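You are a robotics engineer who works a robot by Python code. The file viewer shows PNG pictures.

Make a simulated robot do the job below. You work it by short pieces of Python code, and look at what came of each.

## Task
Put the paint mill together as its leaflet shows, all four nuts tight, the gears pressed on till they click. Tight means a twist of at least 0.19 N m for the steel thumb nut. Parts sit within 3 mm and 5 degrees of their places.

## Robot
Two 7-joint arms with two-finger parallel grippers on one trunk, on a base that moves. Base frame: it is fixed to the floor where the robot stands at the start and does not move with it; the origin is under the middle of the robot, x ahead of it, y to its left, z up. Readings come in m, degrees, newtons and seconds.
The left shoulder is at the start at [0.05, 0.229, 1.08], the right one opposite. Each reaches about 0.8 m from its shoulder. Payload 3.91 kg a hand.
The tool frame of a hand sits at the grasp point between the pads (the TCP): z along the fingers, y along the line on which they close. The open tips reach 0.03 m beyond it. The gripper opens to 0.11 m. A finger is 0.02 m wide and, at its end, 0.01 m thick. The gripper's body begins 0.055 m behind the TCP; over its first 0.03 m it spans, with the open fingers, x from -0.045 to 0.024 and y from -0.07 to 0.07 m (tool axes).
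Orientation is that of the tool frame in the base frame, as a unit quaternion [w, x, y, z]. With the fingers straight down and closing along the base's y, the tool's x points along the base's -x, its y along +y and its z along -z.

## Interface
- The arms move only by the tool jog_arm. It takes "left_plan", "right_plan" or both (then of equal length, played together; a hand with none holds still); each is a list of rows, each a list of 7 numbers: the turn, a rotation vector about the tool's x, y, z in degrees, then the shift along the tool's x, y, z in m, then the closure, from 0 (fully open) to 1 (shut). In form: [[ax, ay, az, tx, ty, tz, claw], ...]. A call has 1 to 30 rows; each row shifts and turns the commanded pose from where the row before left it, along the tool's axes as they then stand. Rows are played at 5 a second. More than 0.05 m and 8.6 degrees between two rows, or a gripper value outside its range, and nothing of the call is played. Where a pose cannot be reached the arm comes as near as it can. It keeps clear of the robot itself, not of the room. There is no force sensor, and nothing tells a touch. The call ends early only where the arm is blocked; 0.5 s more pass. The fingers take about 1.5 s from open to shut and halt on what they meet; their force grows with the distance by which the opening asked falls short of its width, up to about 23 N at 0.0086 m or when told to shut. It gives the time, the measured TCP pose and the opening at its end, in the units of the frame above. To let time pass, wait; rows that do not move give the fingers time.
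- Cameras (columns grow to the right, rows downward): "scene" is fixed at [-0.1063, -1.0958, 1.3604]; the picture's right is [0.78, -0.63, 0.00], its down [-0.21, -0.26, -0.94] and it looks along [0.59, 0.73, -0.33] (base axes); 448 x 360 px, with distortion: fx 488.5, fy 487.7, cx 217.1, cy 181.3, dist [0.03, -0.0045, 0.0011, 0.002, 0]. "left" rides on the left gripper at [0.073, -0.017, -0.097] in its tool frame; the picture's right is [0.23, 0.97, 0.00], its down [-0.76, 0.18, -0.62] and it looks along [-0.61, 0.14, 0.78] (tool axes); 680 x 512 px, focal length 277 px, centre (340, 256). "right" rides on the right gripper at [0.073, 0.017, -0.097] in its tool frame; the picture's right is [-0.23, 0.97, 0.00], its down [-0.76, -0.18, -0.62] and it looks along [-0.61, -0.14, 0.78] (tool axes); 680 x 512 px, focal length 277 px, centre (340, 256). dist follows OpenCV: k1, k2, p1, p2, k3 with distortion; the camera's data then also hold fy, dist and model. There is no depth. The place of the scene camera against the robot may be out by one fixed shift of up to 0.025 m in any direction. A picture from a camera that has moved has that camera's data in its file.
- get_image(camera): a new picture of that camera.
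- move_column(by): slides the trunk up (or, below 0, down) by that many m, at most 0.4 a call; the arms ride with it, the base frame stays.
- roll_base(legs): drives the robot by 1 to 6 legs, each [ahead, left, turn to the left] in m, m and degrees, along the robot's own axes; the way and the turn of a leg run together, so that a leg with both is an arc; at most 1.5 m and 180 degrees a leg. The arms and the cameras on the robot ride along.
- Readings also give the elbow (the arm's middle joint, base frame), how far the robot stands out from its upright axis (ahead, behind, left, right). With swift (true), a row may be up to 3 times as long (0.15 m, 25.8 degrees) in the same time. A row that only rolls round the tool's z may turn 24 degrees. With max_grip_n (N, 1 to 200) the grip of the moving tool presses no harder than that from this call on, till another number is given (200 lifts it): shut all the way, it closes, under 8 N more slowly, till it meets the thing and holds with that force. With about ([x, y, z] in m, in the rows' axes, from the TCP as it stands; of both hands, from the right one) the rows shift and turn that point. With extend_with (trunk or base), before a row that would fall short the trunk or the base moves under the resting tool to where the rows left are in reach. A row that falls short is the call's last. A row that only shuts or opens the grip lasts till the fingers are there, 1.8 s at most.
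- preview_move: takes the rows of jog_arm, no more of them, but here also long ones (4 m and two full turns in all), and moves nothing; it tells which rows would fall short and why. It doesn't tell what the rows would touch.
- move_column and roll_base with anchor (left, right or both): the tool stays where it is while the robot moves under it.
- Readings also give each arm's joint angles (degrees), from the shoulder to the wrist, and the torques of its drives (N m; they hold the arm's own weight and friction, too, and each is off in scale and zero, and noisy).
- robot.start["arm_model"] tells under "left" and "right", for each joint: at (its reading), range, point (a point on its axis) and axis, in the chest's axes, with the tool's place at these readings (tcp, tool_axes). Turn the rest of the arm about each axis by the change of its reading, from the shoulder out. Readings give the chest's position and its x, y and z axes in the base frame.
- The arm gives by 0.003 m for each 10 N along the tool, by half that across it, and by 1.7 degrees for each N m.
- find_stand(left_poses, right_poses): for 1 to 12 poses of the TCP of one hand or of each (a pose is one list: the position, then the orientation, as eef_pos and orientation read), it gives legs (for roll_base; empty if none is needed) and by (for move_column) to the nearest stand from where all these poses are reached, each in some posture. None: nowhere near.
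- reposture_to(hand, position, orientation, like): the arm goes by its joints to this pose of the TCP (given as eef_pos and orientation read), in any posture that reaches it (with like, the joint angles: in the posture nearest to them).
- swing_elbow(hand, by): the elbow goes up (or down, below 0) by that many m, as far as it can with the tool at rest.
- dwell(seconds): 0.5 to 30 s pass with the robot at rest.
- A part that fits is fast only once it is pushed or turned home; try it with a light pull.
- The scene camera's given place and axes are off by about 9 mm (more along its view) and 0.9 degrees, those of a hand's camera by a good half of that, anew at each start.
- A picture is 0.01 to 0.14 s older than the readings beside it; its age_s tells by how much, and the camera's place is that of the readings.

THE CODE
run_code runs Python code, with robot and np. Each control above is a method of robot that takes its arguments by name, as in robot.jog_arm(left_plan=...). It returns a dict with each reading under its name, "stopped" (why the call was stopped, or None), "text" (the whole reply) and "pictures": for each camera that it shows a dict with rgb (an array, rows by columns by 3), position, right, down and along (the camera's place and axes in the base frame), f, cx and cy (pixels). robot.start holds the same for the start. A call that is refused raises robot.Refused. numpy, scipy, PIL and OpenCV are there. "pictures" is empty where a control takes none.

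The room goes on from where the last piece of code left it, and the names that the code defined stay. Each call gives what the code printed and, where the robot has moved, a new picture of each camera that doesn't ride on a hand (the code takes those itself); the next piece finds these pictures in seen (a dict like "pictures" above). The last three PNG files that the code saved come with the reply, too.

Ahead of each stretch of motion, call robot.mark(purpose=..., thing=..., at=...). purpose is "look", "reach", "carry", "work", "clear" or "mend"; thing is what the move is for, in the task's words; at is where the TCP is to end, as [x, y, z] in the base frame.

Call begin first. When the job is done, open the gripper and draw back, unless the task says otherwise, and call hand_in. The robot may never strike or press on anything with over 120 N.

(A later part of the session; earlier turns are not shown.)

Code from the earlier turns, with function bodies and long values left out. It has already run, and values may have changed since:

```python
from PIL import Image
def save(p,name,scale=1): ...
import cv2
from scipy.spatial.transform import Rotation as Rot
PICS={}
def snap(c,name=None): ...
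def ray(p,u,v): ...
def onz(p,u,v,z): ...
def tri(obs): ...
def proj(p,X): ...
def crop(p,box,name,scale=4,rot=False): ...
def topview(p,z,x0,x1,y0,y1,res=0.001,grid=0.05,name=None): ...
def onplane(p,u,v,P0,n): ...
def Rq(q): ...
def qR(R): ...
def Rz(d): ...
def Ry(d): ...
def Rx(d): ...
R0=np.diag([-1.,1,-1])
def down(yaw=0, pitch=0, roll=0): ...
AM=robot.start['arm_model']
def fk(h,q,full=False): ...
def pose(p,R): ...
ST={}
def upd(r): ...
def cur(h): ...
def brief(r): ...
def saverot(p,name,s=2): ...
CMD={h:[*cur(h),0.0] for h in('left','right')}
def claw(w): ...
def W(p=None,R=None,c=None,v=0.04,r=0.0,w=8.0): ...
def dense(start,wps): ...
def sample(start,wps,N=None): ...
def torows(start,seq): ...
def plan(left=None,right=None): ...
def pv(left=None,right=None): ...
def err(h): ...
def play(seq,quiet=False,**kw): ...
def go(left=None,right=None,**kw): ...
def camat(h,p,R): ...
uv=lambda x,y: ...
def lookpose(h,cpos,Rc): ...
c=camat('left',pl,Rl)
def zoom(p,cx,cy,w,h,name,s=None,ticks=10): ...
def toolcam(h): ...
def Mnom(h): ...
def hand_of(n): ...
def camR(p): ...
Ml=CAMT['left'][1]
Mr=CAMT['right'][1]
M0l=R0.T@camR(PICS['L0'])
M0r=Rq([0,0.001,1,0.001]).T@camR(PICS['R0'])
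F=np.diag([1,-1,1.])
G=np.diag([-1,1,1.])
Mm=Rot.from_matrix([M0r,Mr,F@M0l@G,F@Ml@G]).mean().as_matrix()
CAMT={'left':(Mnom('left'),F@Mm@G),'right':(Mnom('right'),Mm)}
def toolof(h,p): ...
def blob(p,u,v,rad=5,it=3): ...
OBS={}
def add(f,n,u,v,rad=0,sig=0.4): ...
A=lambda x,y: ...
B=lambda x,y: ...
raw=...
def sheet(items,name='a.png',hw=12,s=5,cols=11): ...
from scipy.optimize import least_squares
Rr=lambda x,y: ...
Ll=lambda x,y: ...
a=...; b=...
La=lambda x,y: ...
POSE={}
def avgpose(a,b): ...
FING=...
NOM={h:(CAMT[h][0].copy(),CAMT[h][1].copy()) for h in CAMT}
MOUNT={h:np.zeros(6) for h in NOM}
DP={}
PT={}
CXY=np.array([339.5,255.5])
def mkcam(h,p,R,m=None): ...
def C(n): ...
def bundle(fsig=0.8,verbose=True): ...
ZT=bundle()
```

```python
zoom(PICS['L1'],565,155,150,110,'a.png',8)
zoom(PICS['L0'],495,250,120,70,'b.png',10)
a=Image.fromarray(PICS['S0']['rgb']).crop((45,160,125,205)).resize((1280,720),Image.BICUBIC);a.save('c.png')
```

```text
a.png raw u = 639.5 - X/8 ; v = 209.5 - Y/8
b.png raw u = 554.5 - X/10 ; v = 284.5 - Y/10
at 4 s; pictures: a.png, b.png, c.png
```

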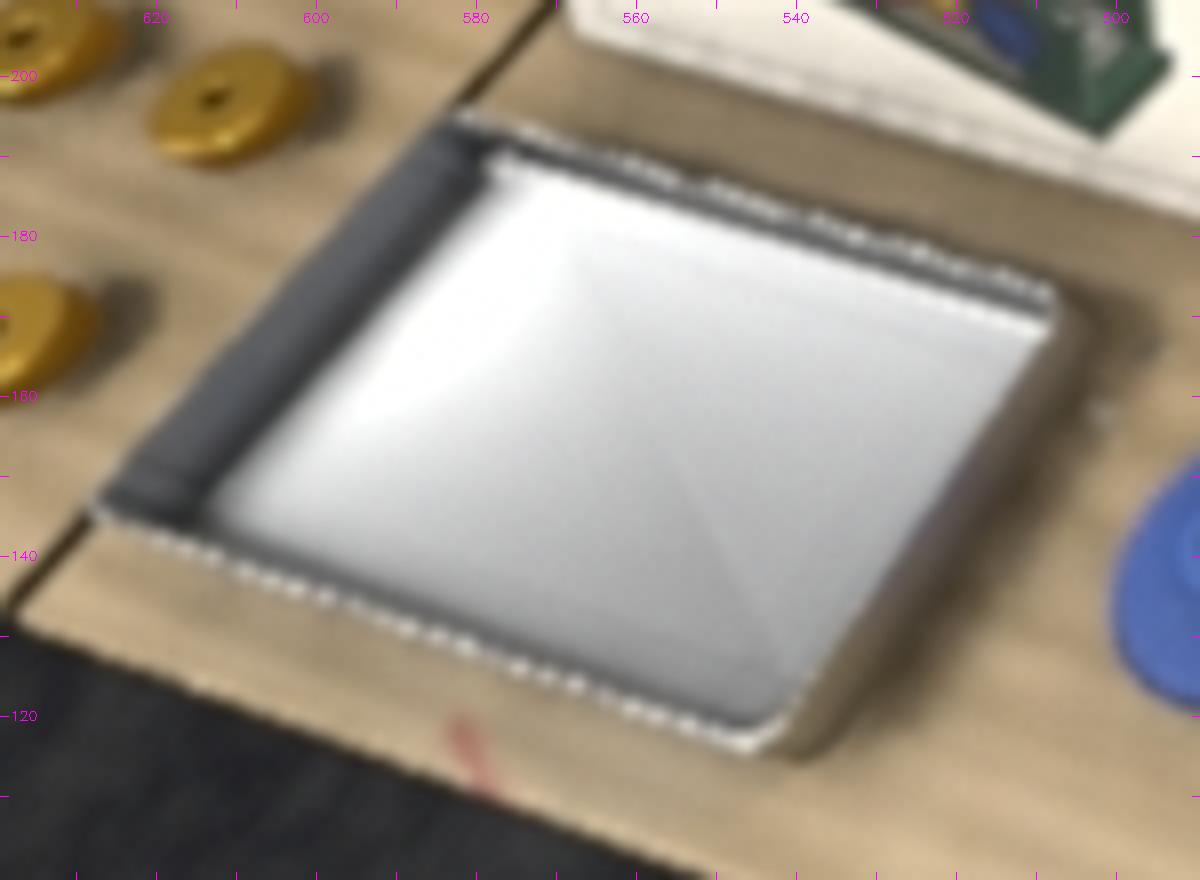

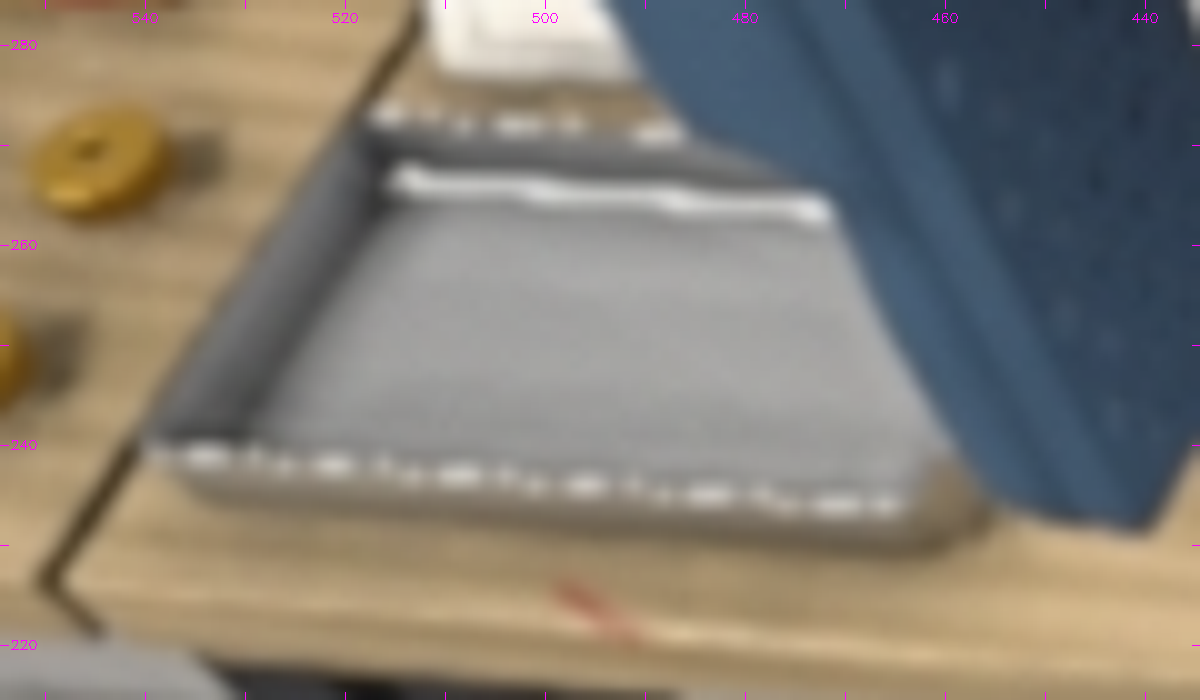

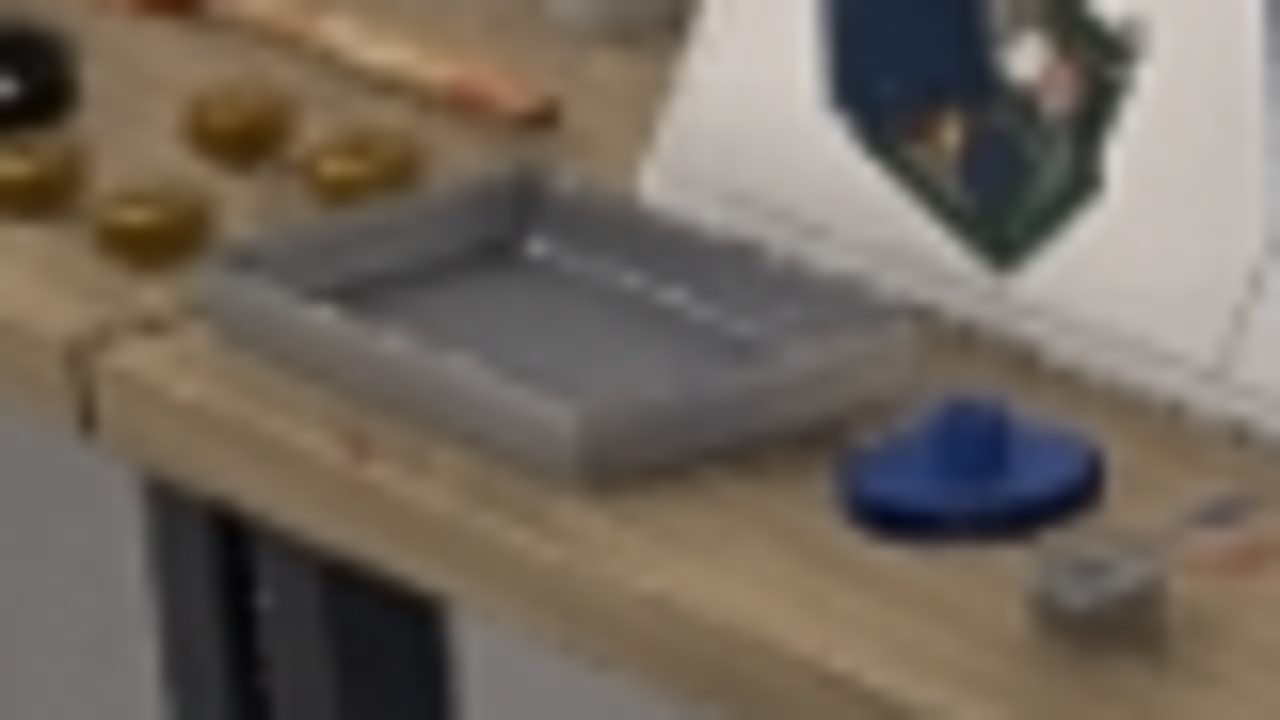

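```python
La=lambda x,y:(639.5-x/8,209.5-y/8);Lb=lambda x,y:(554.5-x/10,284.5-y/10)
print(tri([(C('L1'),*La(88,512)),(C('L0'),*Lb(138,448))]),tri([(C('L1'),*La(460,108)),(C('L0'),*Lb(372,110))]),tri([(C('L1'),*La(765,752)),(C('L0'),*Lb(920,508))]))
for z in(0.813,0.816):
    cs=np.array([onz(C('L1'),*La(*a),z) for a in[(88,512),(460,108),(1066,290),(765,755)]]);print(cs,[np.linalg.norm(cs[i]-cs[i-1]).round(4) for i in range(4)])
print('bottom',onz(C('L1'),*La(815,765),ZT),onz(C('L1'),*La(1095,335),ZT))
MO=np.array([0.7507,-0.0516,ZT]);MY=17.0
def M2W(a,b=None,z=None):
    X=np.array(a if b is None else [a,b,z],float);return X@Rz(MY).T+MO
def W2M(X): return (np.array(X)-MO)@Rz(MY)
def boxl(a0,a1,b0,b1,z0,z1):
    c=lambda i:np.array([(a0,a1)[i&1],(b0,b1)[(i>>1)&1],(z0,z1)[(i>>2)&1]])
    return [np.array([c(i),c(i|k)]) for i in range(8) for k in(1,2,4) if not i&k]
def circ(c,r,ax=2,n=32):
    t=np.linspace(0,2*np.pi,n+1);P=np.zeros((n+1,3));i,j=[k for k in range(3) if k!=ax];P[:,i]=r*np.cos(t);P[:,j]=r*np.sin(t);return P+np.array(c)
def overlay(c,lines,box=None,name='a.png',s=None,col=(255,255,0),pad=15,rot=True):
    uv=[proj(c,l) for l in lines]
    if box is None:
        al=np.vstack(uv);box=(max(0,int(al[:,0].min()-pad)),max(0,int(al[:,1].min()-pad)),min(c['rgb'].shape[1],int(al[:,0].max()+pad)),min(c['rgb'].shape[0],int(al[:,1].max()+pad)))
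    x0,y0,x1,y1=box;s=s or max(1,int(min(1400/(x1-x0),1000/(y1-y0))))
    a=np.array(Image.fromarray(c['rgb']).crop(box).resize(((x1-x0)*s,(y1-y0)*s),Image.BICUBIC))
    for u in uv: cv2.polylines(a,[np.round(((u-[x0,y0]+0.5)*s-0.5)*16).astype(np.int32)],False,col,1,cv2.LINE_AA,4)
    if rot: a=a[::-1,::-1]
    if name: Image.fromarray(a).save(name)
    print(name,'raw u = %.1f - X/%d ; v = %.1f - Y/%d'%(x1-0.5,s,y1-0.5,s));return a
for f in['sFL','sRL','sFR','cFL','cRL','cFR','w1lb','w2lb','w2rb','w1lf','w2lf']: print(f,W2M(PT[f]))
for lab,a,b in[('base FL top',(343,893),(143,695)),('base FR top',(1160,645),(990,790)),('rib RL in',(470,500),(245,315)),('rib RL out',(450,505),(218,315)),('wall FL top',(182,777),(213,590)),('slot1 bot l',(470,750),(402,655)),('slot2 bot l',(662,692),(597,682)),('slot2 bot r',(710,668),(655,682))]:
    X,e=tri([(C('R1'),*Rr(*a)),(C('L1'),*Ll(*b))]);print(lab,W2M(X),e)
```

```text
(array([0.4736, 0.4577, 0.8173]), [0.0002, 0.0002]) (array([0.5568, 0.4676, 0.8177]), [0.0001, 0.0001]) (array([0.4944, 0.3115, 0.8178]), [0.0001, 0.0001])
[[0.473  0.462  0.813 ]
 [0.5571 0.4725 0.813 ]
 [0.578  0.3288 0.813 ]
 [0.4937 0.3144 0.813 ]] [np.float64(0.149), np.float64(0.0847), np.float64(0.1452), np.float64(0.0855)]
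[[0.4734 0.4588 0.816 ]
 [0.5569 0.4693 0.816 ]
 [0.5776 0.3266 0.816 ]
 [0.4939 0.3123 0.816 ]] [np.float64(0.1479), np.float64(0.0841), np.float64(0.1442), np.float64(0.0849)]
bottom [0.4948 0.3163 0.7967] [0.5751 0.3284 0.7967]
sFL [-0.0517  0.0788  0.1178]
sRL [0.0534 0.0786 0.116 ]
sFR [-0.0523 -0.0782  0.1179]
cFL [-0.0521  0.0787  0.0959]
cRL [0.0506 0.078  0.0969]
cFR [-0.0517 -0.0793  0.0942]
w1lb [-0.0434  0.0494  0.0835]
w2lb [-0.0436  0.0074  0.0841]
w2rb [-0.044  -0.0068  0.0848]
w1lf [-0.0591  0.0496  0.0851]
w2lf [-0.061   0.0078  0.0866]
base FL top [-0.0609  0.1003  0.015 ] [0.0002, 0.0002]
base FR top [-0.0605 -0.1003  0.0115] [0.0024, 0.0024]
rib RL in [0.0422 0.0773 0.0229] [0.0001, 0.0001]
rib RL out [0.0436 0.0842 0.0202] [0.0006, 0.0006]
wall FL top [-0.0581  0.0918  0.0818] [0.0001, 0.0001]
slot1 bot l [-0.06    0.0476  0.0612] [0.0001, 0.0001]
slot2 bot l [-0.0613  0.0061  0.0628] [0.0001, 0.0001]
slot2 bot r [-0.0606 -0.0055  0.0655] [0.0002, 0.0002]
at 4 s; pictures: none, as the robot has not moved
```

```python
zoom(PICS['R0'],420,170,420,200,'a.png',3)
zoom(PICS['L0'],300,185,380,100,'b.png',4)
Image.fromarray(PICS['S0']['rgb']).crop((0,120,448,360)).resize((1344,720),Image.BICUBIC).save('c.png')
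print('table back',onz(C('R1'),*A(520,287),ZT),onz(C('R1'),*A(715,265),ZT),onz(C('L1'),*A(742,322),ZT),onz(C('L1'),*A(1200,432),ZT))
print('table front',onz(C('R1'),*A(1191,608),ZT),onz(C('R1'),*A(450,795),ZT),onz(C('L1'),*A(85,530),ZT),onz(C('L1'),*A(790,795),ZT))
```

```text
a.png raw u = 629.5 - X/3 ; v = 269.5 - Y/3
b.png raw u = 489.5 - X/4 ; v = 234.5 - Y/4
table back [ 0.8647 -0.1272  0.7967] [ 0.8816 -0.2983  0.7967] [0.8316 0.0905 0.7967] [ 0.8802 -0.2961  0.7967]
table front [ 0.5999 -0.5551  0.7967] [ 0.5381 -0.1358  0.7967] [0.4554 0.4747 0.7967] [ 0.5269 -0.0492  0.7967]
at 4 s; pictures: a.png, b.png, c.png
```

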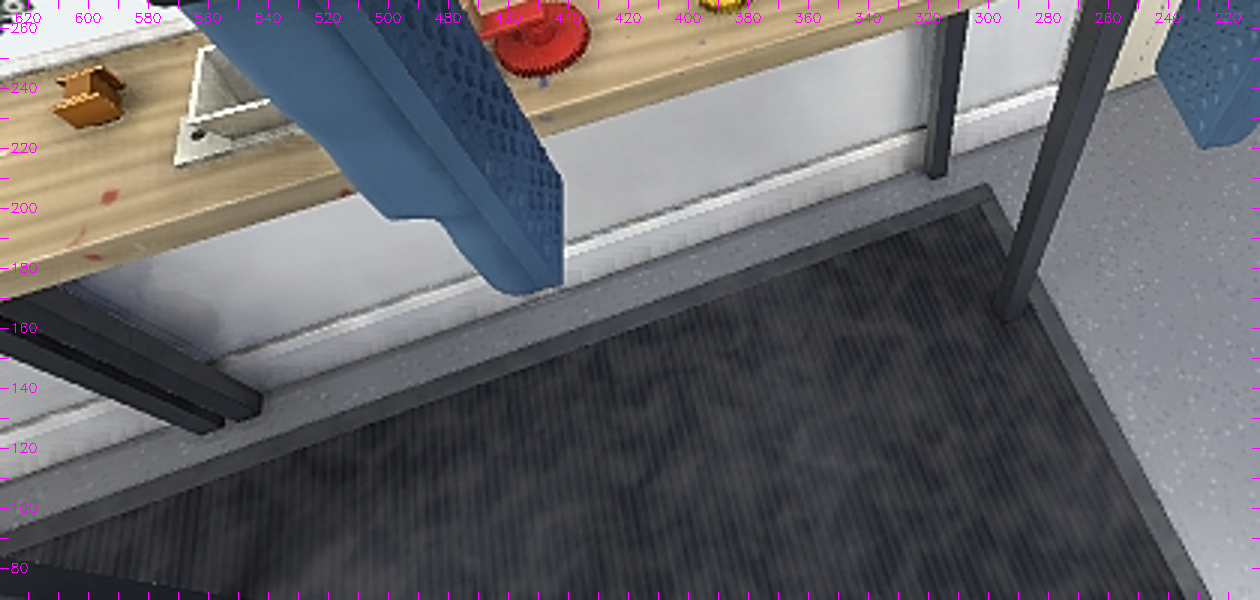

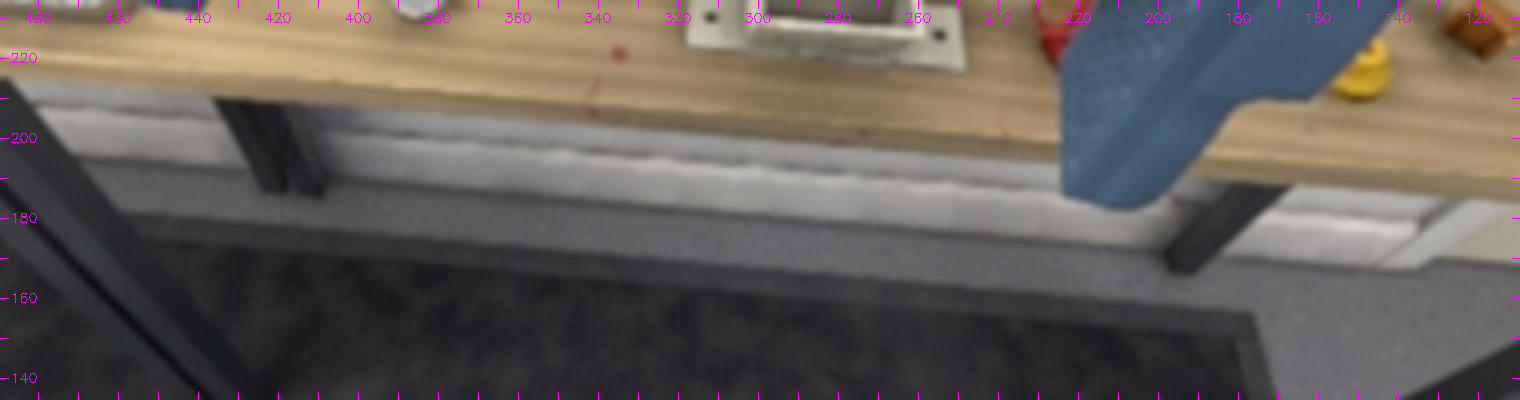

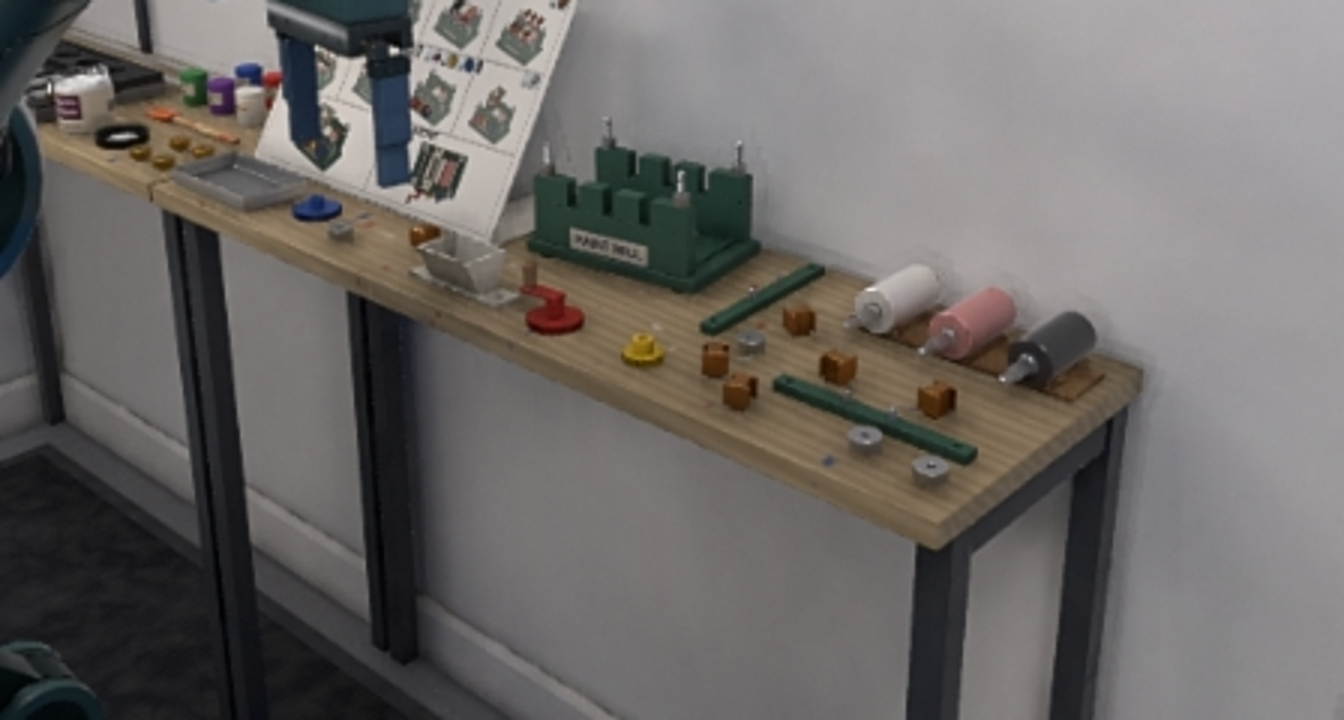

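```python
TY=8.1
def W2T(X): return np.array(X)@Rz(TY)
for x,y in[(300,375),(600,281),(900,177),(1000,139)]: print('R0',W2T(onz(C('R0'),629.5-x/3,269.5-y/3,0)))
for x,y in[(400,187),(700,211),(1000,238),(1300,262)]: print('L0',W2T(onz(C('L0'),489.5-x/4,234.5-y/4,0)))
print('rear leg',W2T(onz(C('R0'),629.5-937/3,269.5-178/3,0)),'front leg',W2T(onz(C('R0'),629.5-1012/3,269.5-320/3,0)))
for n,X in[('back',[0.8647,-0.1272,0.8]),('back',[0.8316,0.0905,.8]),('front',[0.5381,-0.1358,.8]),('RL',M2W(0.052,0.0785,0.1)),('RR',M2W(0.052,-0.0785,0.1)),('FL',M2W(-0.052,0.0785,0.1)),('lfBR',PT['lfBR']),('g3',PT['g3']),('g1',PT['g1'])]: print(n,W2T(X))
# leaflet plane and right edge
P=np.array([PT[k] for k in['g1','g2','g3','g4','g5','g6']]);c0=P.mean(0);n=np.linalg.svd(P-c0)[2][2];print(n)
for nme,uv_ in[('L1',A(768,140)),('L1',A(696,525)),('L2',A(1249,790)),('L2',A(1251,240)),('L2',A(149,90))]:
    X=onplane(C(nme),*uv_,c0,n);print(nme,X,W2T(X))
```

```text
R0 [0.8309 0.3238 0.    ]
R0 [ 0.8168 -0.0819  0.    ]
R0 [ 0.817  -0.5584  0.    ]
R0 [ 0.8229 -0.7394  0.    ]
L0 [0.8193 0.2836 0.    ]
L0 [ 0.8218 -0.0726  0.    ]
L0 [ 0.8206 -0.4178  0.    ]
L0 [ 0.8231 -0.7531  0.    ]
rear leg [ 0.794  -0.6127  0.    ] front leg [ 0.5459 -0.6185  0.    ]
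back [ 0.8382 -0.2478  0.8   ]
back [ 0.8361 -0.0276  0.8   ]
front [ 0.5136 -0.2103  0.8   ]
RL [ 0.7752 -0.0713  0.8967]
RR [ 0.7995 -0.2264  0.8967]
FL [ 0.6724 -0.0873  0.8967]
lfBR [ 0.6424 -0.0322  0.8019]
g3 [ 0.6887 -0.0221  0.8853]
g1 [0.7322 0.0781 0.9619]
[-0.8615 -0.1263  0.4918]
L1 [0.7767 0.0787 1.0473] [ 0.78   -0.0315  1.0473]
L1 [0.6409 0.0582 0.8042] [ 0.6427 -0.0326  0.8042]
L2 [0.6562 0.0604 0.8316] [ 0.6582 -0.0327  0.8316]
L2 [0.7582 0.0783 1.0147] [ 0.7616 -0.0293  1.0147]
L2 [0.7253 0.4919 1.0634] [0.7874 0.3848 1.0634]
at 4 s; pictures: none, as the robot has not moved
```

```python
# calibrate the scene camera on known points
Sb=lambda x,y:(160+x/6-0.5,140+y/6-0.5)
so=[(PT['nutC'],Sb(770,751)),(PT['nutD'],Sb(901,813)),(PT['nutB'],Sb(541,553)),(PT['yel'],Sb(326,556)),(PT['bar2l'],Sb(614,642)),(PT['bar1f'],Sb(468,523)),(PT['bar1r'],Sb(668,416)),
(PT['sFL'],Sb(133,166)),(PT['sRL'],Sb(254,116)),(PT['sFR'],Sb(403,226)),(M2W(0.052,-0.0785,0.117),Sb(519,165)),(PT['spot2'],Sb(698,801)),(PT['nutA'],(70+348/8-.5,90+843/8-.5)),(PT['spot4'],Sb(354,533)),
(PT['br1'],(45+150/16-.5,160+205/16-.5)),(PT['br3'],(45+360/16-.5,160+148/16-.5)),(np.array([0.5999,-0.5551,ZT]),Sb(918,925))]
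S0=PICS['S0']
def scam(m,rgb=None):
    c=dict(S0);A_=camR(S0)@Rot.from_rotvec(m[3:]).as_matrix();c.update(position=S0['position']+m[:3],right=A_[:,0],down=A_[:,1],along=A_[:,2])
    if rgb is not None: c['rgb']=rgb
    return c
s=least_squares(lambda m:np.concatenate([(proj(scam(m),np.array([a for a,b in so]))-np.array([b for a,b in so])).ravel()/0.5,m/np.array([.02]*3+[.02]*3)]),np.zeros(6),loss='soft_l1')
MS=s.x;print(MS,(s.fun[:-6]*0.5).round(1))
def SC(p=None): return scam(MS,(p or snap('scene'))['rgb'])
p,R=POSE['R0']
L_=[l@R.T+p for l in boxl(-0.045,0.024,-0.07,0.07,-0.085,-0.055)+boxl(-0.01,0.01,0.055,0.065,-0.055,0.03)+boxl(-0.01,0.01,-0.065,-0.055,-0.055,0.03)+[circ([0,0,-0.135],0.04),circ([0,0,-0.19],0.05),circ([0.073,0.017,-0.097],0.02)]]
overlay(SC(S0),L_,(40,30,170,200),'a.png',6,rot=False)
overlay(SC(S0),[M2W(l) for l in boxl(-0.061,0.061,-0.1,0.1,0.005,0.015)+boxl(-0.06,-0.044,-0.091,0.091,0.015,0.085)+boxl(0.044,0.06,-0.091,0.091,0.015,0.085)],None,'b.png',12,rot=False)
Rc_=lambda x,y:(389.5-x/5,279.5-y/5)
for lab,a,b in[('white tip',(519,376),(733,527)),('pink tip',(771,331),(884,583)),('black tip',(1011,290),(1046,638)),('white face',(479,252),(786,500)),('pink face',(714,211),(936,551))]:
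    X,e=tri([(C('R1'),*Rc_(*a)),(SC(S0),*Sb(*b))]);print(lab,X,W2T(X),e)
```

```text
[-0.0008 -0.0117 -0.0038 -0.0021  0.0092  0.0066] [ 0.  -0.   0.1 -0.   0.3  0.2 -0.1  0.2  0.8  0.1  0.2 -0.7 -0.6 -0.4  0.1 -0.   0.6  0.1  0.3 -0.4  0.1  0.2 -0.3  0.5 -0.1  0.3 -0.2  0.1 -0.4  0.4  0.
 -0.5 -0.8 -0.4]
a.png raw u = 169.5 - X/6 ; v = 199.5 - Y/6
b.png raw u = 267.5 - X/12 ; v = 231.5 - Y/12
white tip [ 0.7398 -0.3358  0.8253] [ 0.6851 -0.4366  0.8253] [0.001, 0.001]
pink tip [ 0.7508 -0.4101  0.8239] [ 0.6855 -0.5118  0.8239] [0.0005, 0.0005]
black tip [ 0.7606 -0.4835  0.8245] [ 0.6849 -0.5859  0.8245] [0.0007, 0.0007]
white face [ 0.7803 -0.3303  0.8247] [ 0.726  -0.4369  0.8247] [0.0002, 0.0002]
pink face [ 0.7918 -0.4039  0.8241] [ 0.727  -0.5114  0.8241] [0.0004, 0.0004]
at 4 s; pictures: a.png, b.png
```

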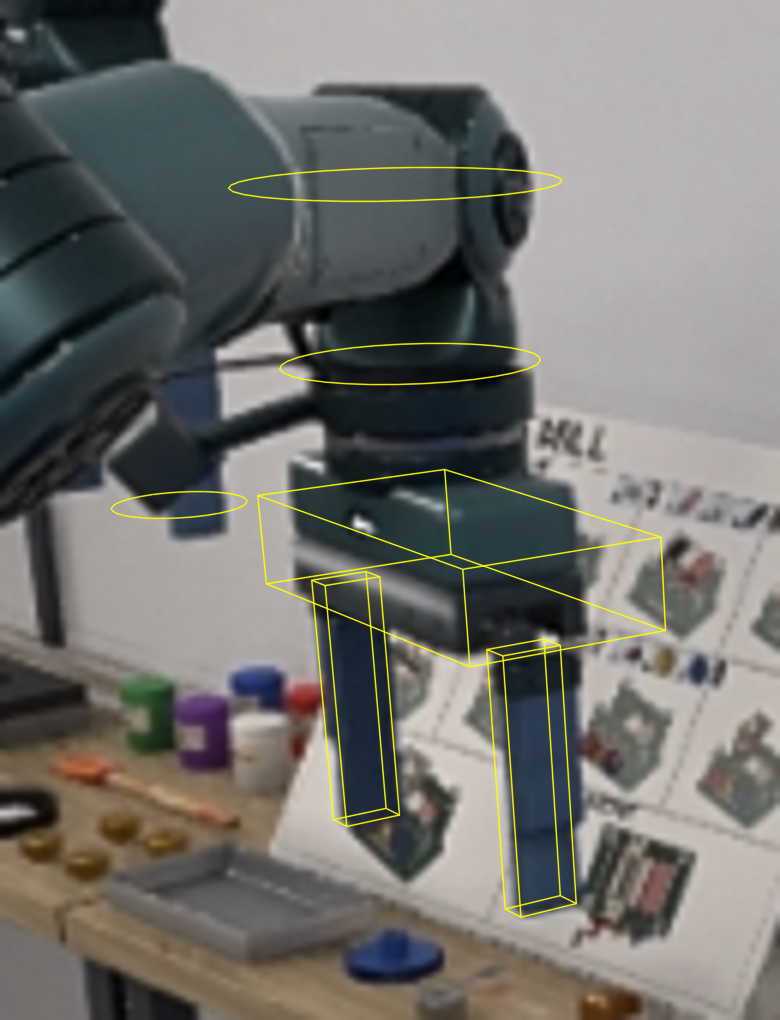

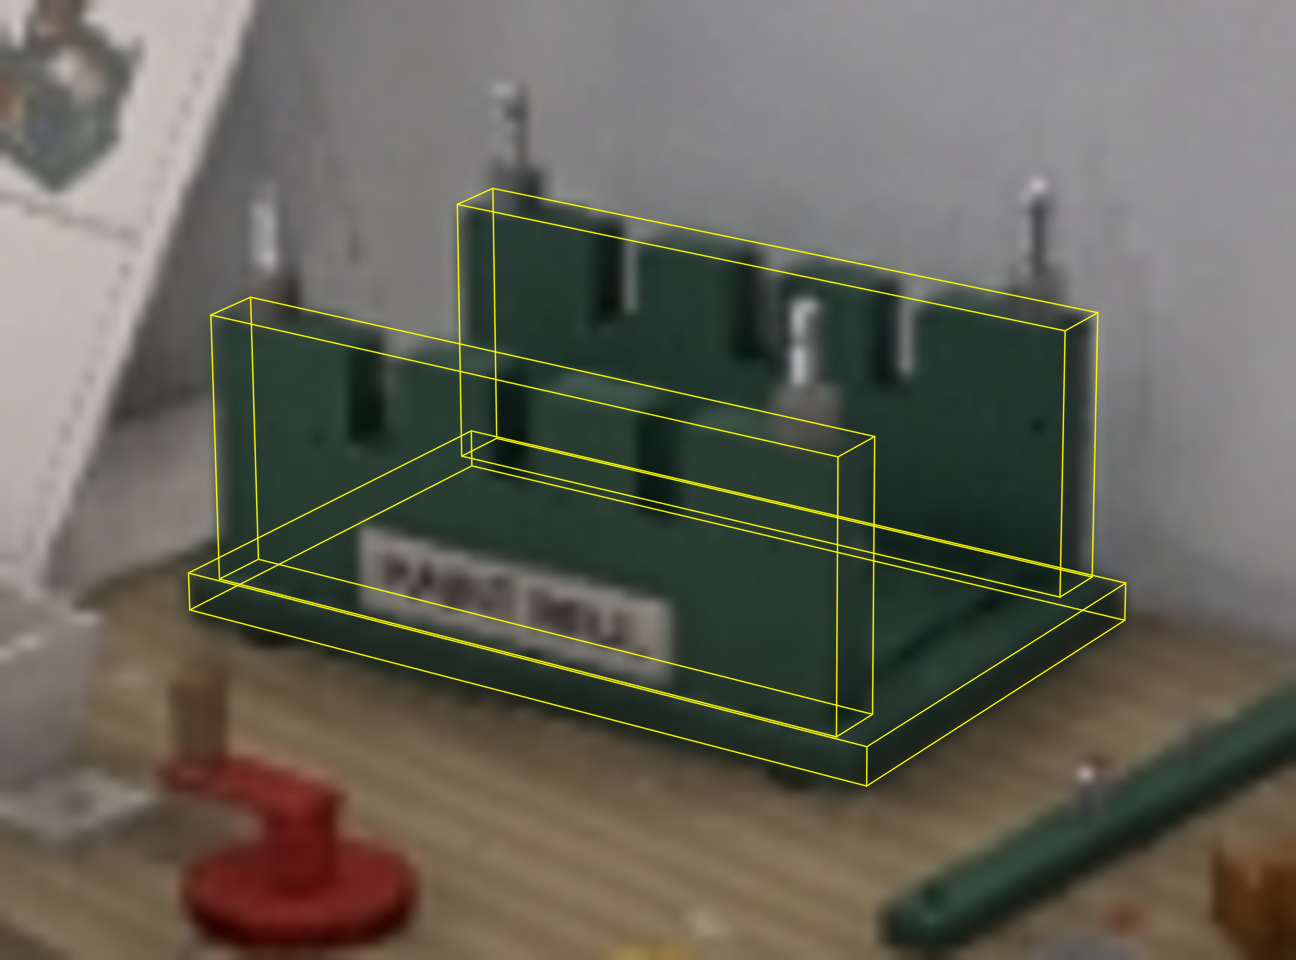

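```python
def T2W(x,y=None,z=None):
    X=np.array(x if y is None else [x,y,z],float);return X@Rz(TY).T
RNG=np.array(AM['left']['range'])
def chest(): return np.array(ST['chest position']),np.array(ST['chest axes']).T
def ik(h,p,R,q0,ch=None,it=60):
    cp,cR=ch or chest();pt=cR.T@(p-cp);Rt=cR.T@R;q=np.array(q0,float)
    for _ in range(it):
        pp,RR,pts,ax=fk(h,q,True)
        e=np.concatenate([pt-pp,0.2*Rot.from_matrix(Rt@RR.T).as_rotvec()])
        if np.linalg.norm(e)<2e-5: break
        J=np.vstack([np.cross(ax,pp-pts).T,0.2*ax.T])
        dq=J.T@np.linalg.solve(J@J.T+1e-5*np.eye(6),e);m=np.abs(dq).max()
        q=q+np.degrees(dq*min(1,0.4/m))
    return q,np.linalg.norm(e)
def selfmotion(h,p,R,q0,ch=None,step=6):
    ch=ch or chest();q,e=ik(h,p,R,q0,ch)
    if e>1e-3: return None
    out=[q]
    for sg in(1,-1):
        qq=q.copy();prev=None
        for k in range(30):
            pp,RR,pts,ax=fk(h,qq,True);J=np.vstack([np.cross(ax,pp-pts).T,0.2*ax.T]);n=np.linalg.svd(J)[2][-1]
            if prev is None: n=n*sg*np.sign(n[2])
            elif n@prev<0: n=-n
            prev=n;qq,e=ik(h,p,R,qq+n*step*2,ch)
            out.append(qq) if sg>0 else out.insert(0,qq)
    return np.array(out)
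def margin(q): return np.minimum(q-RNG[:,0],RNG[:,1]-q).min(-1)
def feas(h,p,R,q0=None,ch=None,lab=''):
    q0=q0 if q0 is not None else ST[h+'_joint angles'];ch=ch or chest()
    S_=selfmotion(h,np.array(p),R,q0,ch)
    if S_ is None: print(lab,'OUT OF REACH');return
    S_=(S_+180)%360-180;m=margin(S_);k=m.argmax();el=ch[0]+ch[1]@fk(h,S_[k],True)[2][3]
    print(lab,'best margin %.0f'%m[k],S_[k].round(),'elbow',el.round(2),'share ok',(m>0).mean().round(2))
    return S_[k]
FW=np.array([0.680,-0.198])
feas('right',M2W(-0.052,0,0.065),down(107),lab='R wall 107')
feas('right',M2W(-0.052,0,0.065),down(-73),lab='R wall -73')
feas('right',T2W(FW[0]-0.052,FW[1],ZT+0.065),down(-82),lab='R wall -82 end')
feas('right',T2W(FW[0]-0.052,FW[1],ZT+0.065),down(98),lab='R wall 98 end')
for n,y in[('white',-0.4367),('pink',-0.5116),('black',-0.586)]:
    for pt in(10,20): feas('right',T2W(0.765,y,0.85),down(TY,pt),lab=n+str(pt))
for b,ro in[(0.042,0),(0,45),(-0.042,45)]:
    R=Rz(TY)@Rx(ro)@down(0,15)
    feas('right',T2W(FW[0],FW[1]+b,ZT+0.069)-0.025*R[:,2],R,lab='place%.3f'%b);print(R[:,2])
feas('left',[0.515,0.464,0.84],down(TY),lab='tray L')
feas('left',[0.536,0.319,0.84],down(TY),lab='tray R')
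feas('left',T2W(FW[0],FW[1]+0.073,0.85),down(TY),lab='tray L place')
feas('left',T2W(FW[0],FW[1]-0.073,0.85),down(TY),lab='tray R place')
```

```text
R wall 107 best margin -8 [-74. 153.  66. 105. -80.  71. 157.] elbow [ 0.65 -0.35  1.15] share ok 0.0
R wall -73 best margin -8 [-71. 155.  62. 105. -77.  67. -24.] elbow [ 0.65 -0.34  1.16] share ok 0.0
R wall -82 end best margin -2 [-63. 149.  54. 120. -79.  61.  -8.] elbow [ 0.63 -0.37  1.19] share ok 0.0
R wall 98 end best margin -3 [-63. 150.  54. 120. -79.  61. 172.] elbow [ 0.63 -0.37  1.2 ] share ok 0.0
white10 best margin 13 [ -50.  134.   22.   97.  -69.   45. -149.] elbow [ 0.57 -0.46  1.21] share ok 0.1
white20 best margin 17 [ -49.  126.   25.  105.  -90.   41. -135.] elbow [ 0.55 -0.49  1.19] share ok 0.13
pink10 best margin 12 [ -52.  121.   28.   90.  -73.   53. -160.] elbow [ 0.55 -0.51  1.17] share ok 0.1
pink20 best margin 19 [ -44.  120.   17.   98.  -80.   40. -153.] elbow [ 0.53 -0.51  1.18] share ok 0.16
black10 best margin 7 [-47. 140.  -8.  79. -23.  38. 162.] elbow [ 0.58 -0.44  1.23] share ok 0.07
black20 best margin 10 [-42. 137. -11.  87. -22.  24. 159.] elbow [ 0.56 -0.46  1.23] share ok 0.16
place0.042 best margin -6 [-68. 153.  65. 117. -94.  68. -88.] elbow [ 0.64 -0.35  1.18] share ok 0.0
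[ 0.2562  0.0365 -0.9659]
place0.000 best margin 15 [ -51.  130.   28.  125.  -41.    7. -153.] elbow [ 0.57 -0.47  1.2 ] share ok 0.28
[ 0.16    0.7127 -0.683 ]
place-0.042 best margin 15 [ -49.  120.   27.  124.  -45.   16. -157.] elbow [ 0.54 -0.51  1.17] share ok 0.23
[ 0.16    0.7127 -0.683 ]
tray L best margin 7 [  32.   95.  -45.  111.  -90.   77. -165.] elbow [0.22 0.48 1.1 ] share ok 0.36
tray R best margin 16 [ 115.   78. -128.  128.  -94.   76. -134.] elbow [0.3  0.48 1.1 ] share ok 0.3
tray L place best margin 30 [  90.    7.  -97.   89.  -89.   83. -101.] elbow [0.58 0.25 1.08] share ok 0.26
tray R place best margin 1 [  84.  -22.  -90.   55.  -96.   88. -106.] elbow [0.57 0.09 1.05] share ok 0.08
at 4 s; pictures: none, as the robot has not moved
```

```python
qB=[105,35,-110,110,-77,75,-60]
q1=feas('right',M2W(-0.052,0,0.20),down(-73),qB,lab='pre wall')
feas('right',M2W(-0.052,0,0.065),down(-73),qB,lab='R wall -73')
feas('right',T2W(FW[0]-0.052,FW[1],ZT+0.065),down(-82),qB,lab='R wall -82 end')
def jpath(h,qa,qb,n=10):
    cp,cR=chest()
    for t in np.linspace(0,1,n+1):
        q=np.array(qa)*(1-t)+np.array(qb)*t;p,R,pts,ax=fk(h,q,True)
        print('%.1f'%t,'tcp T',W2T(cp+cR@p).round(3),'z',(cR@R)[:,2].round(2),'wrist',W2T(cp+cR@pts[5]).round(2),'elbow',W2T(cp+cR@pts[3]).round(2))
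jpath('right',ST['right_joint angles'],q1)
cp,cR=chest();ch2=(cp+T2W(0,-0.1,0),cR)
for n,y in[('white',-0.4367),('pink',-0.5116),('black',-0.586)]:
    for pt in(10,20): feas('right',T2W(0.765,y,0.85),down(TY,pt),[110,55,-120,100,-80,60,-150],ch2,lab=n+str(pt))
for b,ro in[(0.042,0),(0,45),(-0.042,45)]:
    R=Rz(TY)@Rx(ro)@down(0,15)
    feas('right',T2W(FW[0],FW[1]+b,ZT+0.069)-0.025*R[:,2],R,[110,55,-120,100,-80,60,-150],ch2,lab='place%.3f'%b)
```

```text
pre wall best margin 35 [ 124.   27. -112.  102.  -61.   79.  -30.] elbow [ 0.62 -0.35  1.23] share ok 0.2
R wall -73 best margin 38 [  99.   29. -106.  105.  -85.   77.  -22.] elbow [ 0.65 -0.36  1.12] share ok 0.21
R wall -82 end best margin 24 [ 108.   35. -116.  120.  -84.   70.   -7.] elbow [ 0.64 -0.39  1.15] share ok 0.23
0.0 tcp T [ 0.589 -0.345  1.074] z [ 0.  0. -1.] wrist [ 0.59 -0.35  1.26] elbow [ 0.38 -0.56  1.27]
0.1 tcp T [ 0.595 -0.392  1.076] z [ 0.04  0.17 -0.98] wrist [ 0.58 -0.42  1.26] elbow [ 0.34 -0.59  1.23]
0.2 tcp T [ 0.602 -0.418  1.063] z [ 0.06  0.35 -0.93] wrist [ 0.58 -0.48  1.24] elbow [ 0.32 -0.62  1.18]
0.3 tcp T [ 0.614 -0.419  1.043] z [ 0.05  0.51 -0.86] wrist [ 0.59 -0.51  1.21] elbow [ 0.33 -0.63  1.12]
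0.4 tcp T [ 0.633 -0.393  1.024] z [ 0.    0.63 -0.78] wrist [ 0.62 -0.51  1.17] elbow [ 0.36 -0.63  1.07]
0.5 tcp T [ 0.651 -0.347  1.012] z [-0.09  0.69 -0.72] wrist [ 0.65 -0.48  1.15] elbow [ 0.4  -0.62  1.05]
0.6 tcp T [ 0.663 -0.289  1.008] z [-0.19  0.67 -0.72] wrist [ 0.68 -0.42  1.14] elbow [ 0.46 -0.6   1.04]
0.7 tcp T [ 0.667 -0.231  1.007] z [-0.26  0.59 -0.77] wrist [ 0.7  -0.35  1.15] elbow [ 0.51 -0.56  1.07]
0.8 tcp T [ 0.665 -0.186  1.003] z [-0.26  0.43 -0.86] wrist [ 0.7  -0.27  1.17] elbow [ 0.55 -0.53  1.11]
0.9 tcp T [ 0.668 -0.162  0.996] z [-0.17  0.23 -0.96] wrist [ 0.69 -0.21  1.18] elbow [ 0.57 -0.48  1.17]
1.0 tcp T [ 0.685 -0.165  0.997] z [ 0.  0. -1.] wrist [ 0.68 -0.16  1.19] elbow [ 0.56 -0.44  1.23]
white10 best margin 40 [  92.   53. -100.  101.  -99.   75. -128.] elbow [ 0.61 -0.57  1.08] share ok 0.25
white20 best margin 35 [  99.   56. -110.  109. -107.   65. -120.] elbow [ 0.6  -0.58  1.1 ] share ok 0.33
pink10 best margin 32 [  98.   61. -109.   99.  -94.   71. -140.] elbow [ 0.58 -0.6   1.1 ] share ok 0.33
pink20 best margin 38 [  92.   67. -102.  106. -107.   66. -134.] elbow [ 0.56 -0.62  1.08] share ok 0.39
black10 best margin 19 [ 105.   67. -118.   93.  -89.   67. -153.] elbow [ 0.55 -0.62  1.11] share ok 0.57
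black20 best margin 25 [ 106.   72. -119.  100.  -99.   59. -147.] elbow [ 0.53 -0.64  1.1 ] share ok 0.54
place0.042 best margin 34 [ 100.   11. -101.  104.  -98.   80.  -84.] elbow [ 0.68 -0.36  1.13] share ok 0.28
place0.000 best margin 21 [ 104.   43. -120.  123. -113.   22.  -78.] elbow [ 0.64 -0.53  1.13] share ok 0.44
place-0.042 best margin 19 [ 104.   52. -121.  125. -101.   23.  -95.] elbow [ 0.61 -0.57  1.12] share ok 0.43
at 4 s; pictures: none, as the robot has not moved
```

```python
def shot(h,name):
    r=robot.get_image(camera=h);p=r['pictures'][h];PICS[name]=p
    POSE[name]=avgpose(toolof(h,p),cur(h));return C(name)
pg=M2W(-0.052,0,0.20)
robot.mark(purpose='reach',thing='paint mill frame',at=M2W(-0.052,0,0.065).tolist())
r=upd(robot.reposture_to(hand='right',position=pg.tolist(),orientation=qR(down(-73)),like=[110,22,-103,102,-72,86,-30]))
CMD['right']=[pg,down(-73),0.0]
print(r['text']);print(err('right'))
c=shot('right','R2');saverot(c,'a.png')
def frame_lines():
    L_=boxl(-0.061,0.061,-0.1,0.1,0.005,0.015)
    for s in(-1,1):
        for b0,b1 in[(-0.089,-0.049),(-0.035,-0.007),(0.007,0.035),(0.049,0.089)]:
            L_+=boxl(s*0.044,s*0.060,b0,b1,0.063,0.085)
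        for t in(-1,1): L_+=[circ([s*0.052,t*0.0785,0.095],0.008),circ([s*0.052,t*0.0785,0.117],0.003)]
    return L_
overlay(c,[M2W(l) for l in frame_lines()],None,'b.png')
```

```text
Traceback (most recent call last):
  File "code19", line 7, in <module>
    r=upd(robot.reposture_to(hand='right',position=pg.tolist(),orientation=qR(down(-73)),like=[110,22,-103,102,-72,86,-30]))
          ~~~~~~~~~~~~~~~~~~^^^^^^^^^^^^^^^^^^^^^^^^^^^^^^^^^^^^^^^^^^^^^^^^^^^^^^^^^^^^^^^^^^^^^^^^^^^^^^^^^^^^^^^^^^^^^^^
Refused: it found no way there; nothing moved
at 4 s; pictures: scene
```

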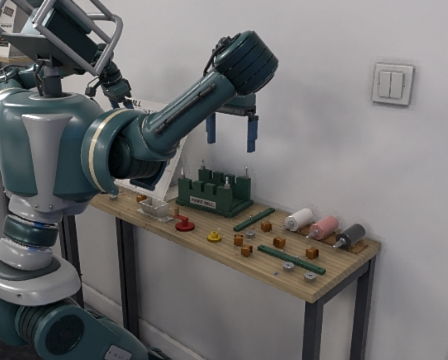

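```python
q2,e=ik('right',pg,down(-73),[110,22,-103,102,-72,86,-30]);print(q2,e)
jpath('right',ST['right_joint angles'],q2)
pv(right=[W(pg,down(-73)),W(M2W(-0.052,0,0.065))]);
```

```text
[ 114.4802   29.0095 -100.512   101.7388  -68.8036   87.5553  -26.2759] 1.3503303117583854e-08
0.0 tcp T [ 0.589 -0.345  1.074] z [ 0.  0. -1.] wrist [ 0.59 -0.35  1.26] elbow [ 0.38 -0.56  1.27]
0.1 tcp T [ 0.595 -0.393  1.077] z [ 0.04  0.15 -0.99] wrist [ 0.58 -0.42  1.26] elbow [ 0.34 -0.59  1.23]
0.2 tcp T [ 0.601 -0.422  1.064] z [ 0.06  0.31 -0.95] wrist [ 0.58 -0.48  1.24] elbow [ 0.32 -0.62  1.18]
0.3 tcp T [ 0.612 -0.428  1.043] z [ 0.06  0.45 -0.89] wrist [ 0.59 -0.51  1.21] elbow [ 0.33 -0.63  1.12]
0.4 tcp T [ 0.629 -0.409  1.021] z [ 0.01  0.56 -0.83] wrist [ 0.61 -0.51  1.18] elbow [ 0.35 -0.63  1.08]
0.5 tcp T [ 0.648 -0.37   1.006] z [-0.06  0.62 -0.78] wrist [ 0.64 -0.49  1.15] elbow [ 0.4  -0.62  1.05]
0.6 tcp T [ 0.664 -0.317  0.999] z [-0.15  0.62 -0.77] wrist [ 0.67 -0.44  1.15] elbow [ 0.45 -0.6   1.04]
0.7 tcp T [ 0.672 -0.261  0.998] z [-0.21  0.55 -0.81] wrist [ 0.7  -0.37  1.15] elbow [ 0.5  -0.57  1.05]
0.8 tcp T [ 0.674 -0.211  0.997] z [-0.22  0.41 -0.88] wrist [ 0.7  -0.29  1.17] elbow [ 0.54 -0.53  1.08]
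0.9 tcp T [ 0.675 -0.178  0.996] z [-0.15  0.22 -0.96] wrist [ 0.7  -0.22  1.18] elbow [ 0.57 -0.49  1.13]
1.0 tcp T [ 0.685 -0.165  0.997] z [ 0.  0. -1.] wrist [ 0.68 -0.16  1.19] elbow [ 0.58 -0.45  1.19]
{'right': 15} right hand would fall short: row 11, 13, 14, 15 (row 11: joint 1, 2 at its end (1 is at the shoulder); short by 0.022 m and 8.0 degrees; another posture of the arm reaches the last pose; with extend_with the robot looks for a place from which the rows are in reach)
at 4 s; pictures: scene
```

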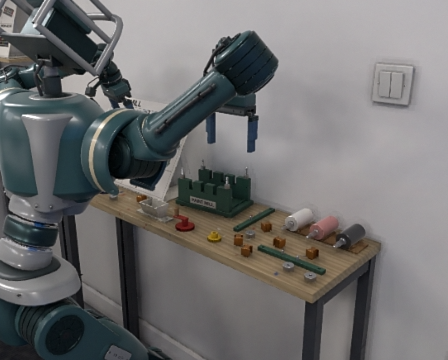

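```python
ok=False
for tp,yaw in[((0.63,-0.19,1.03),-65),((0.60,-0.22,1.05),-55),((0.58,-0.27,1.06),-40)]:
    pg=T2W(tp);ql,e=ik('right',pg,down(yaw),[105,40,-95,110,-72,90,-50]);print(ql.round(),e)
    try:
        r=upd(robot.reposture_to(hand='right',position=pg.tolist(),orientation=qR(down(yaw)),like=ql.tolist()));ok=True;break
    except robot.Refused as ex: print('refused',ex)
if ok:
    CMD['right']=[pg,down(yaw),0.0]
    print(r['text']);print(err('right'))
    c=shot('right','R2');saverot(c,'a.png')
def frame_lines():
    L_=boxl(-0.061,0.061,-0.1,0.1,0.005,0.015)
    for s in(-1,1):
        for b0,b1 in[(-0.089,-0.049),(-0.035,-0.007),(0.007,0.035),(0.049,0.089)]:
            L_+=boxl(s*0.044,s*0.060,b0,b1,0.063,0.085)
        for t in(-1,1): L_+=[circ([s*0.052,t*0.0785,0.095],0.008),circ([s*0.052,t*0.0785,0.117],0.003)]
    return L_
if ok: overlay(c,[M2W(l) for l in frame_lines()],None,'b.png')
```

```text
[115.  36. -91. 113. -66.  94. -27.] 1.9175490019664986e-07
refused it found no way there; nothing moved
[118.  43. -88. 119. -62.  98. -36.] 9.508619991264564e-07
time_s: 8.7
left_eef_pos: [0.6444, 0.2759, 1.0467]
left_orientation: [0.181, 0.043, 0.982, 0.035]
left_gripper_width: 0.1098
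left_joint angles: [112.3, 63.2, -87.2, 118.2, -87.3, 92.5, -140.3]
left_joint torques: [7.1, -3.31, 5.81, -1.44, -0.42, -0.23, -0.07]
left_elbow: [0.3669, 0.464, 1.1397]
right_eef_pos: [0.6261, -0.1336, 1.0481]
right_orientation: [-0.001, 0.463, 0.886, 0.001]
right_gripper_width: 0.11
right_joint angles: [114.7, 42.9, -85.4, 119.3, -63.4, 99.1, -35.0]
right_joint torques: [10.58, -1.25, 5.2, -1.9, -0.09, -0.17, -0.01]
right_elbow: [0.6055, -0.4298, 1.1825]
trunk travel left (down, up): [-0.3, 0.203]
robot x, y, heading: [0.2669, -0.0591, 10.4]
stands out: [0.468, 0.295, 0.559, 0.486]
chest position: [0.2659, -0.0588, 1.0797]
chest axes: [[0.9834, 0.1812, 0.0001], [-0.1812, 0.9834, -0.0001], [-0.0001, 0.0001, 1.0]]
(array([ 1.0875, -0.3355, -1.9   ]), array([ 0.1546,  0.0487, -0.1807]))
b.png raw u = 679.5 - X/4 ; v = 223.5 - Y/4
at 9 s; pictures: scene, a.png, b.png
```

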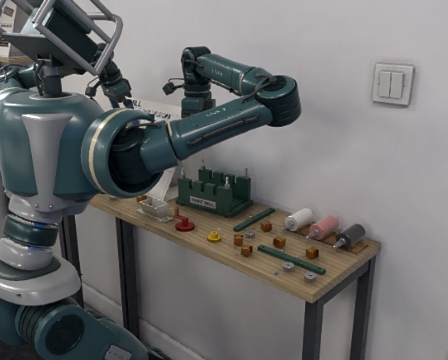

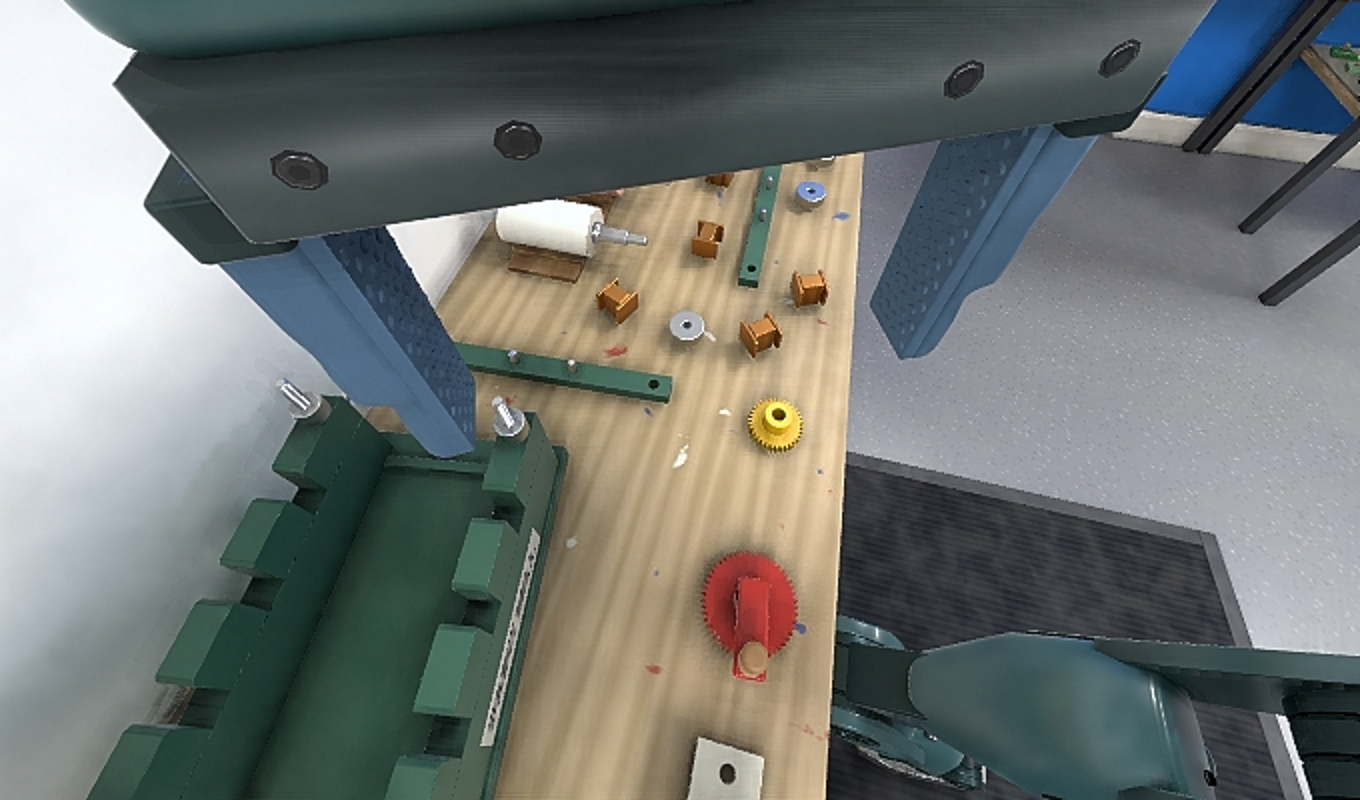

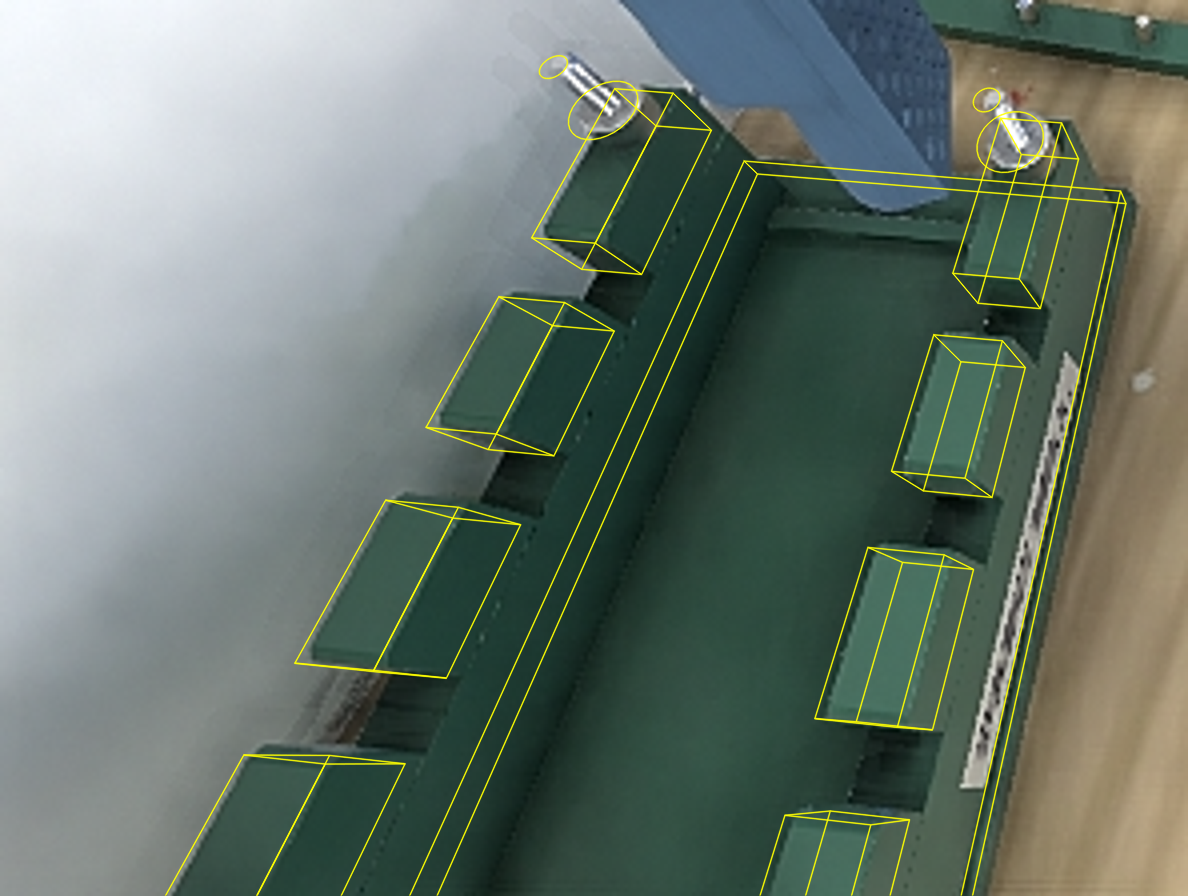

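```python
SIZE={'nut':0.0065,'bar':0.0062,'hop':0.006,'yel':0.007,'spo':0.008}
def autoadd(n,fs,name='a.png'):
    c=C(n);it=[]
    for f in fs:
        u,v=proj(c,PT[f])[0];d=(PT[f]-c['position'])@c['along']
        if not(8<u<672 and 8<v<400): continue
        rad=max(3.5,SIZE.get(f[:3],0.006)*277/d)
        u2,v2=blob(PICS[n],u,v,rad+1.5,3);u2,v2=blob(PICS[n],u2,v2,rad,3);OBS[f][n]=(u2,v2,0.4);it.append((f,n,u2,v2));print(f,round(u2-u,1),round(v2-v,1),end='; ')
    print();sheet(it,name)
autoadd('R2',['nutB','nutC','bar1f','bar2l','hopR','yel','spot2','spot4','spot5','spot6','spot7'])
zoom(PICS['R2'],500,110,260,220,'b.png')
zoom(PICS['R2'],380,240,160,150,'c.png',7)
```

```text
nutB -0.6 0.8; nutC -2.2 -3.1; bar1f -0.8 0.5; bar2l -0.8 0.2; hopR -1.2 1.7; yel -0.7 0.5; spot2 -0.3 0.4; spot4 -0.9 0.4; spot5 -0.8 0.4; spot6 -1.3 1.3; spot7 -1.0 0.9; 
b.png raw u = 629.5 - X/5 ; v = 219.5 - Y/5
c.png raw u = 459.5 - X/7 ; v = 314.5 - Y/7
at 9 s; pictures: a.png, b.png, c.png
```

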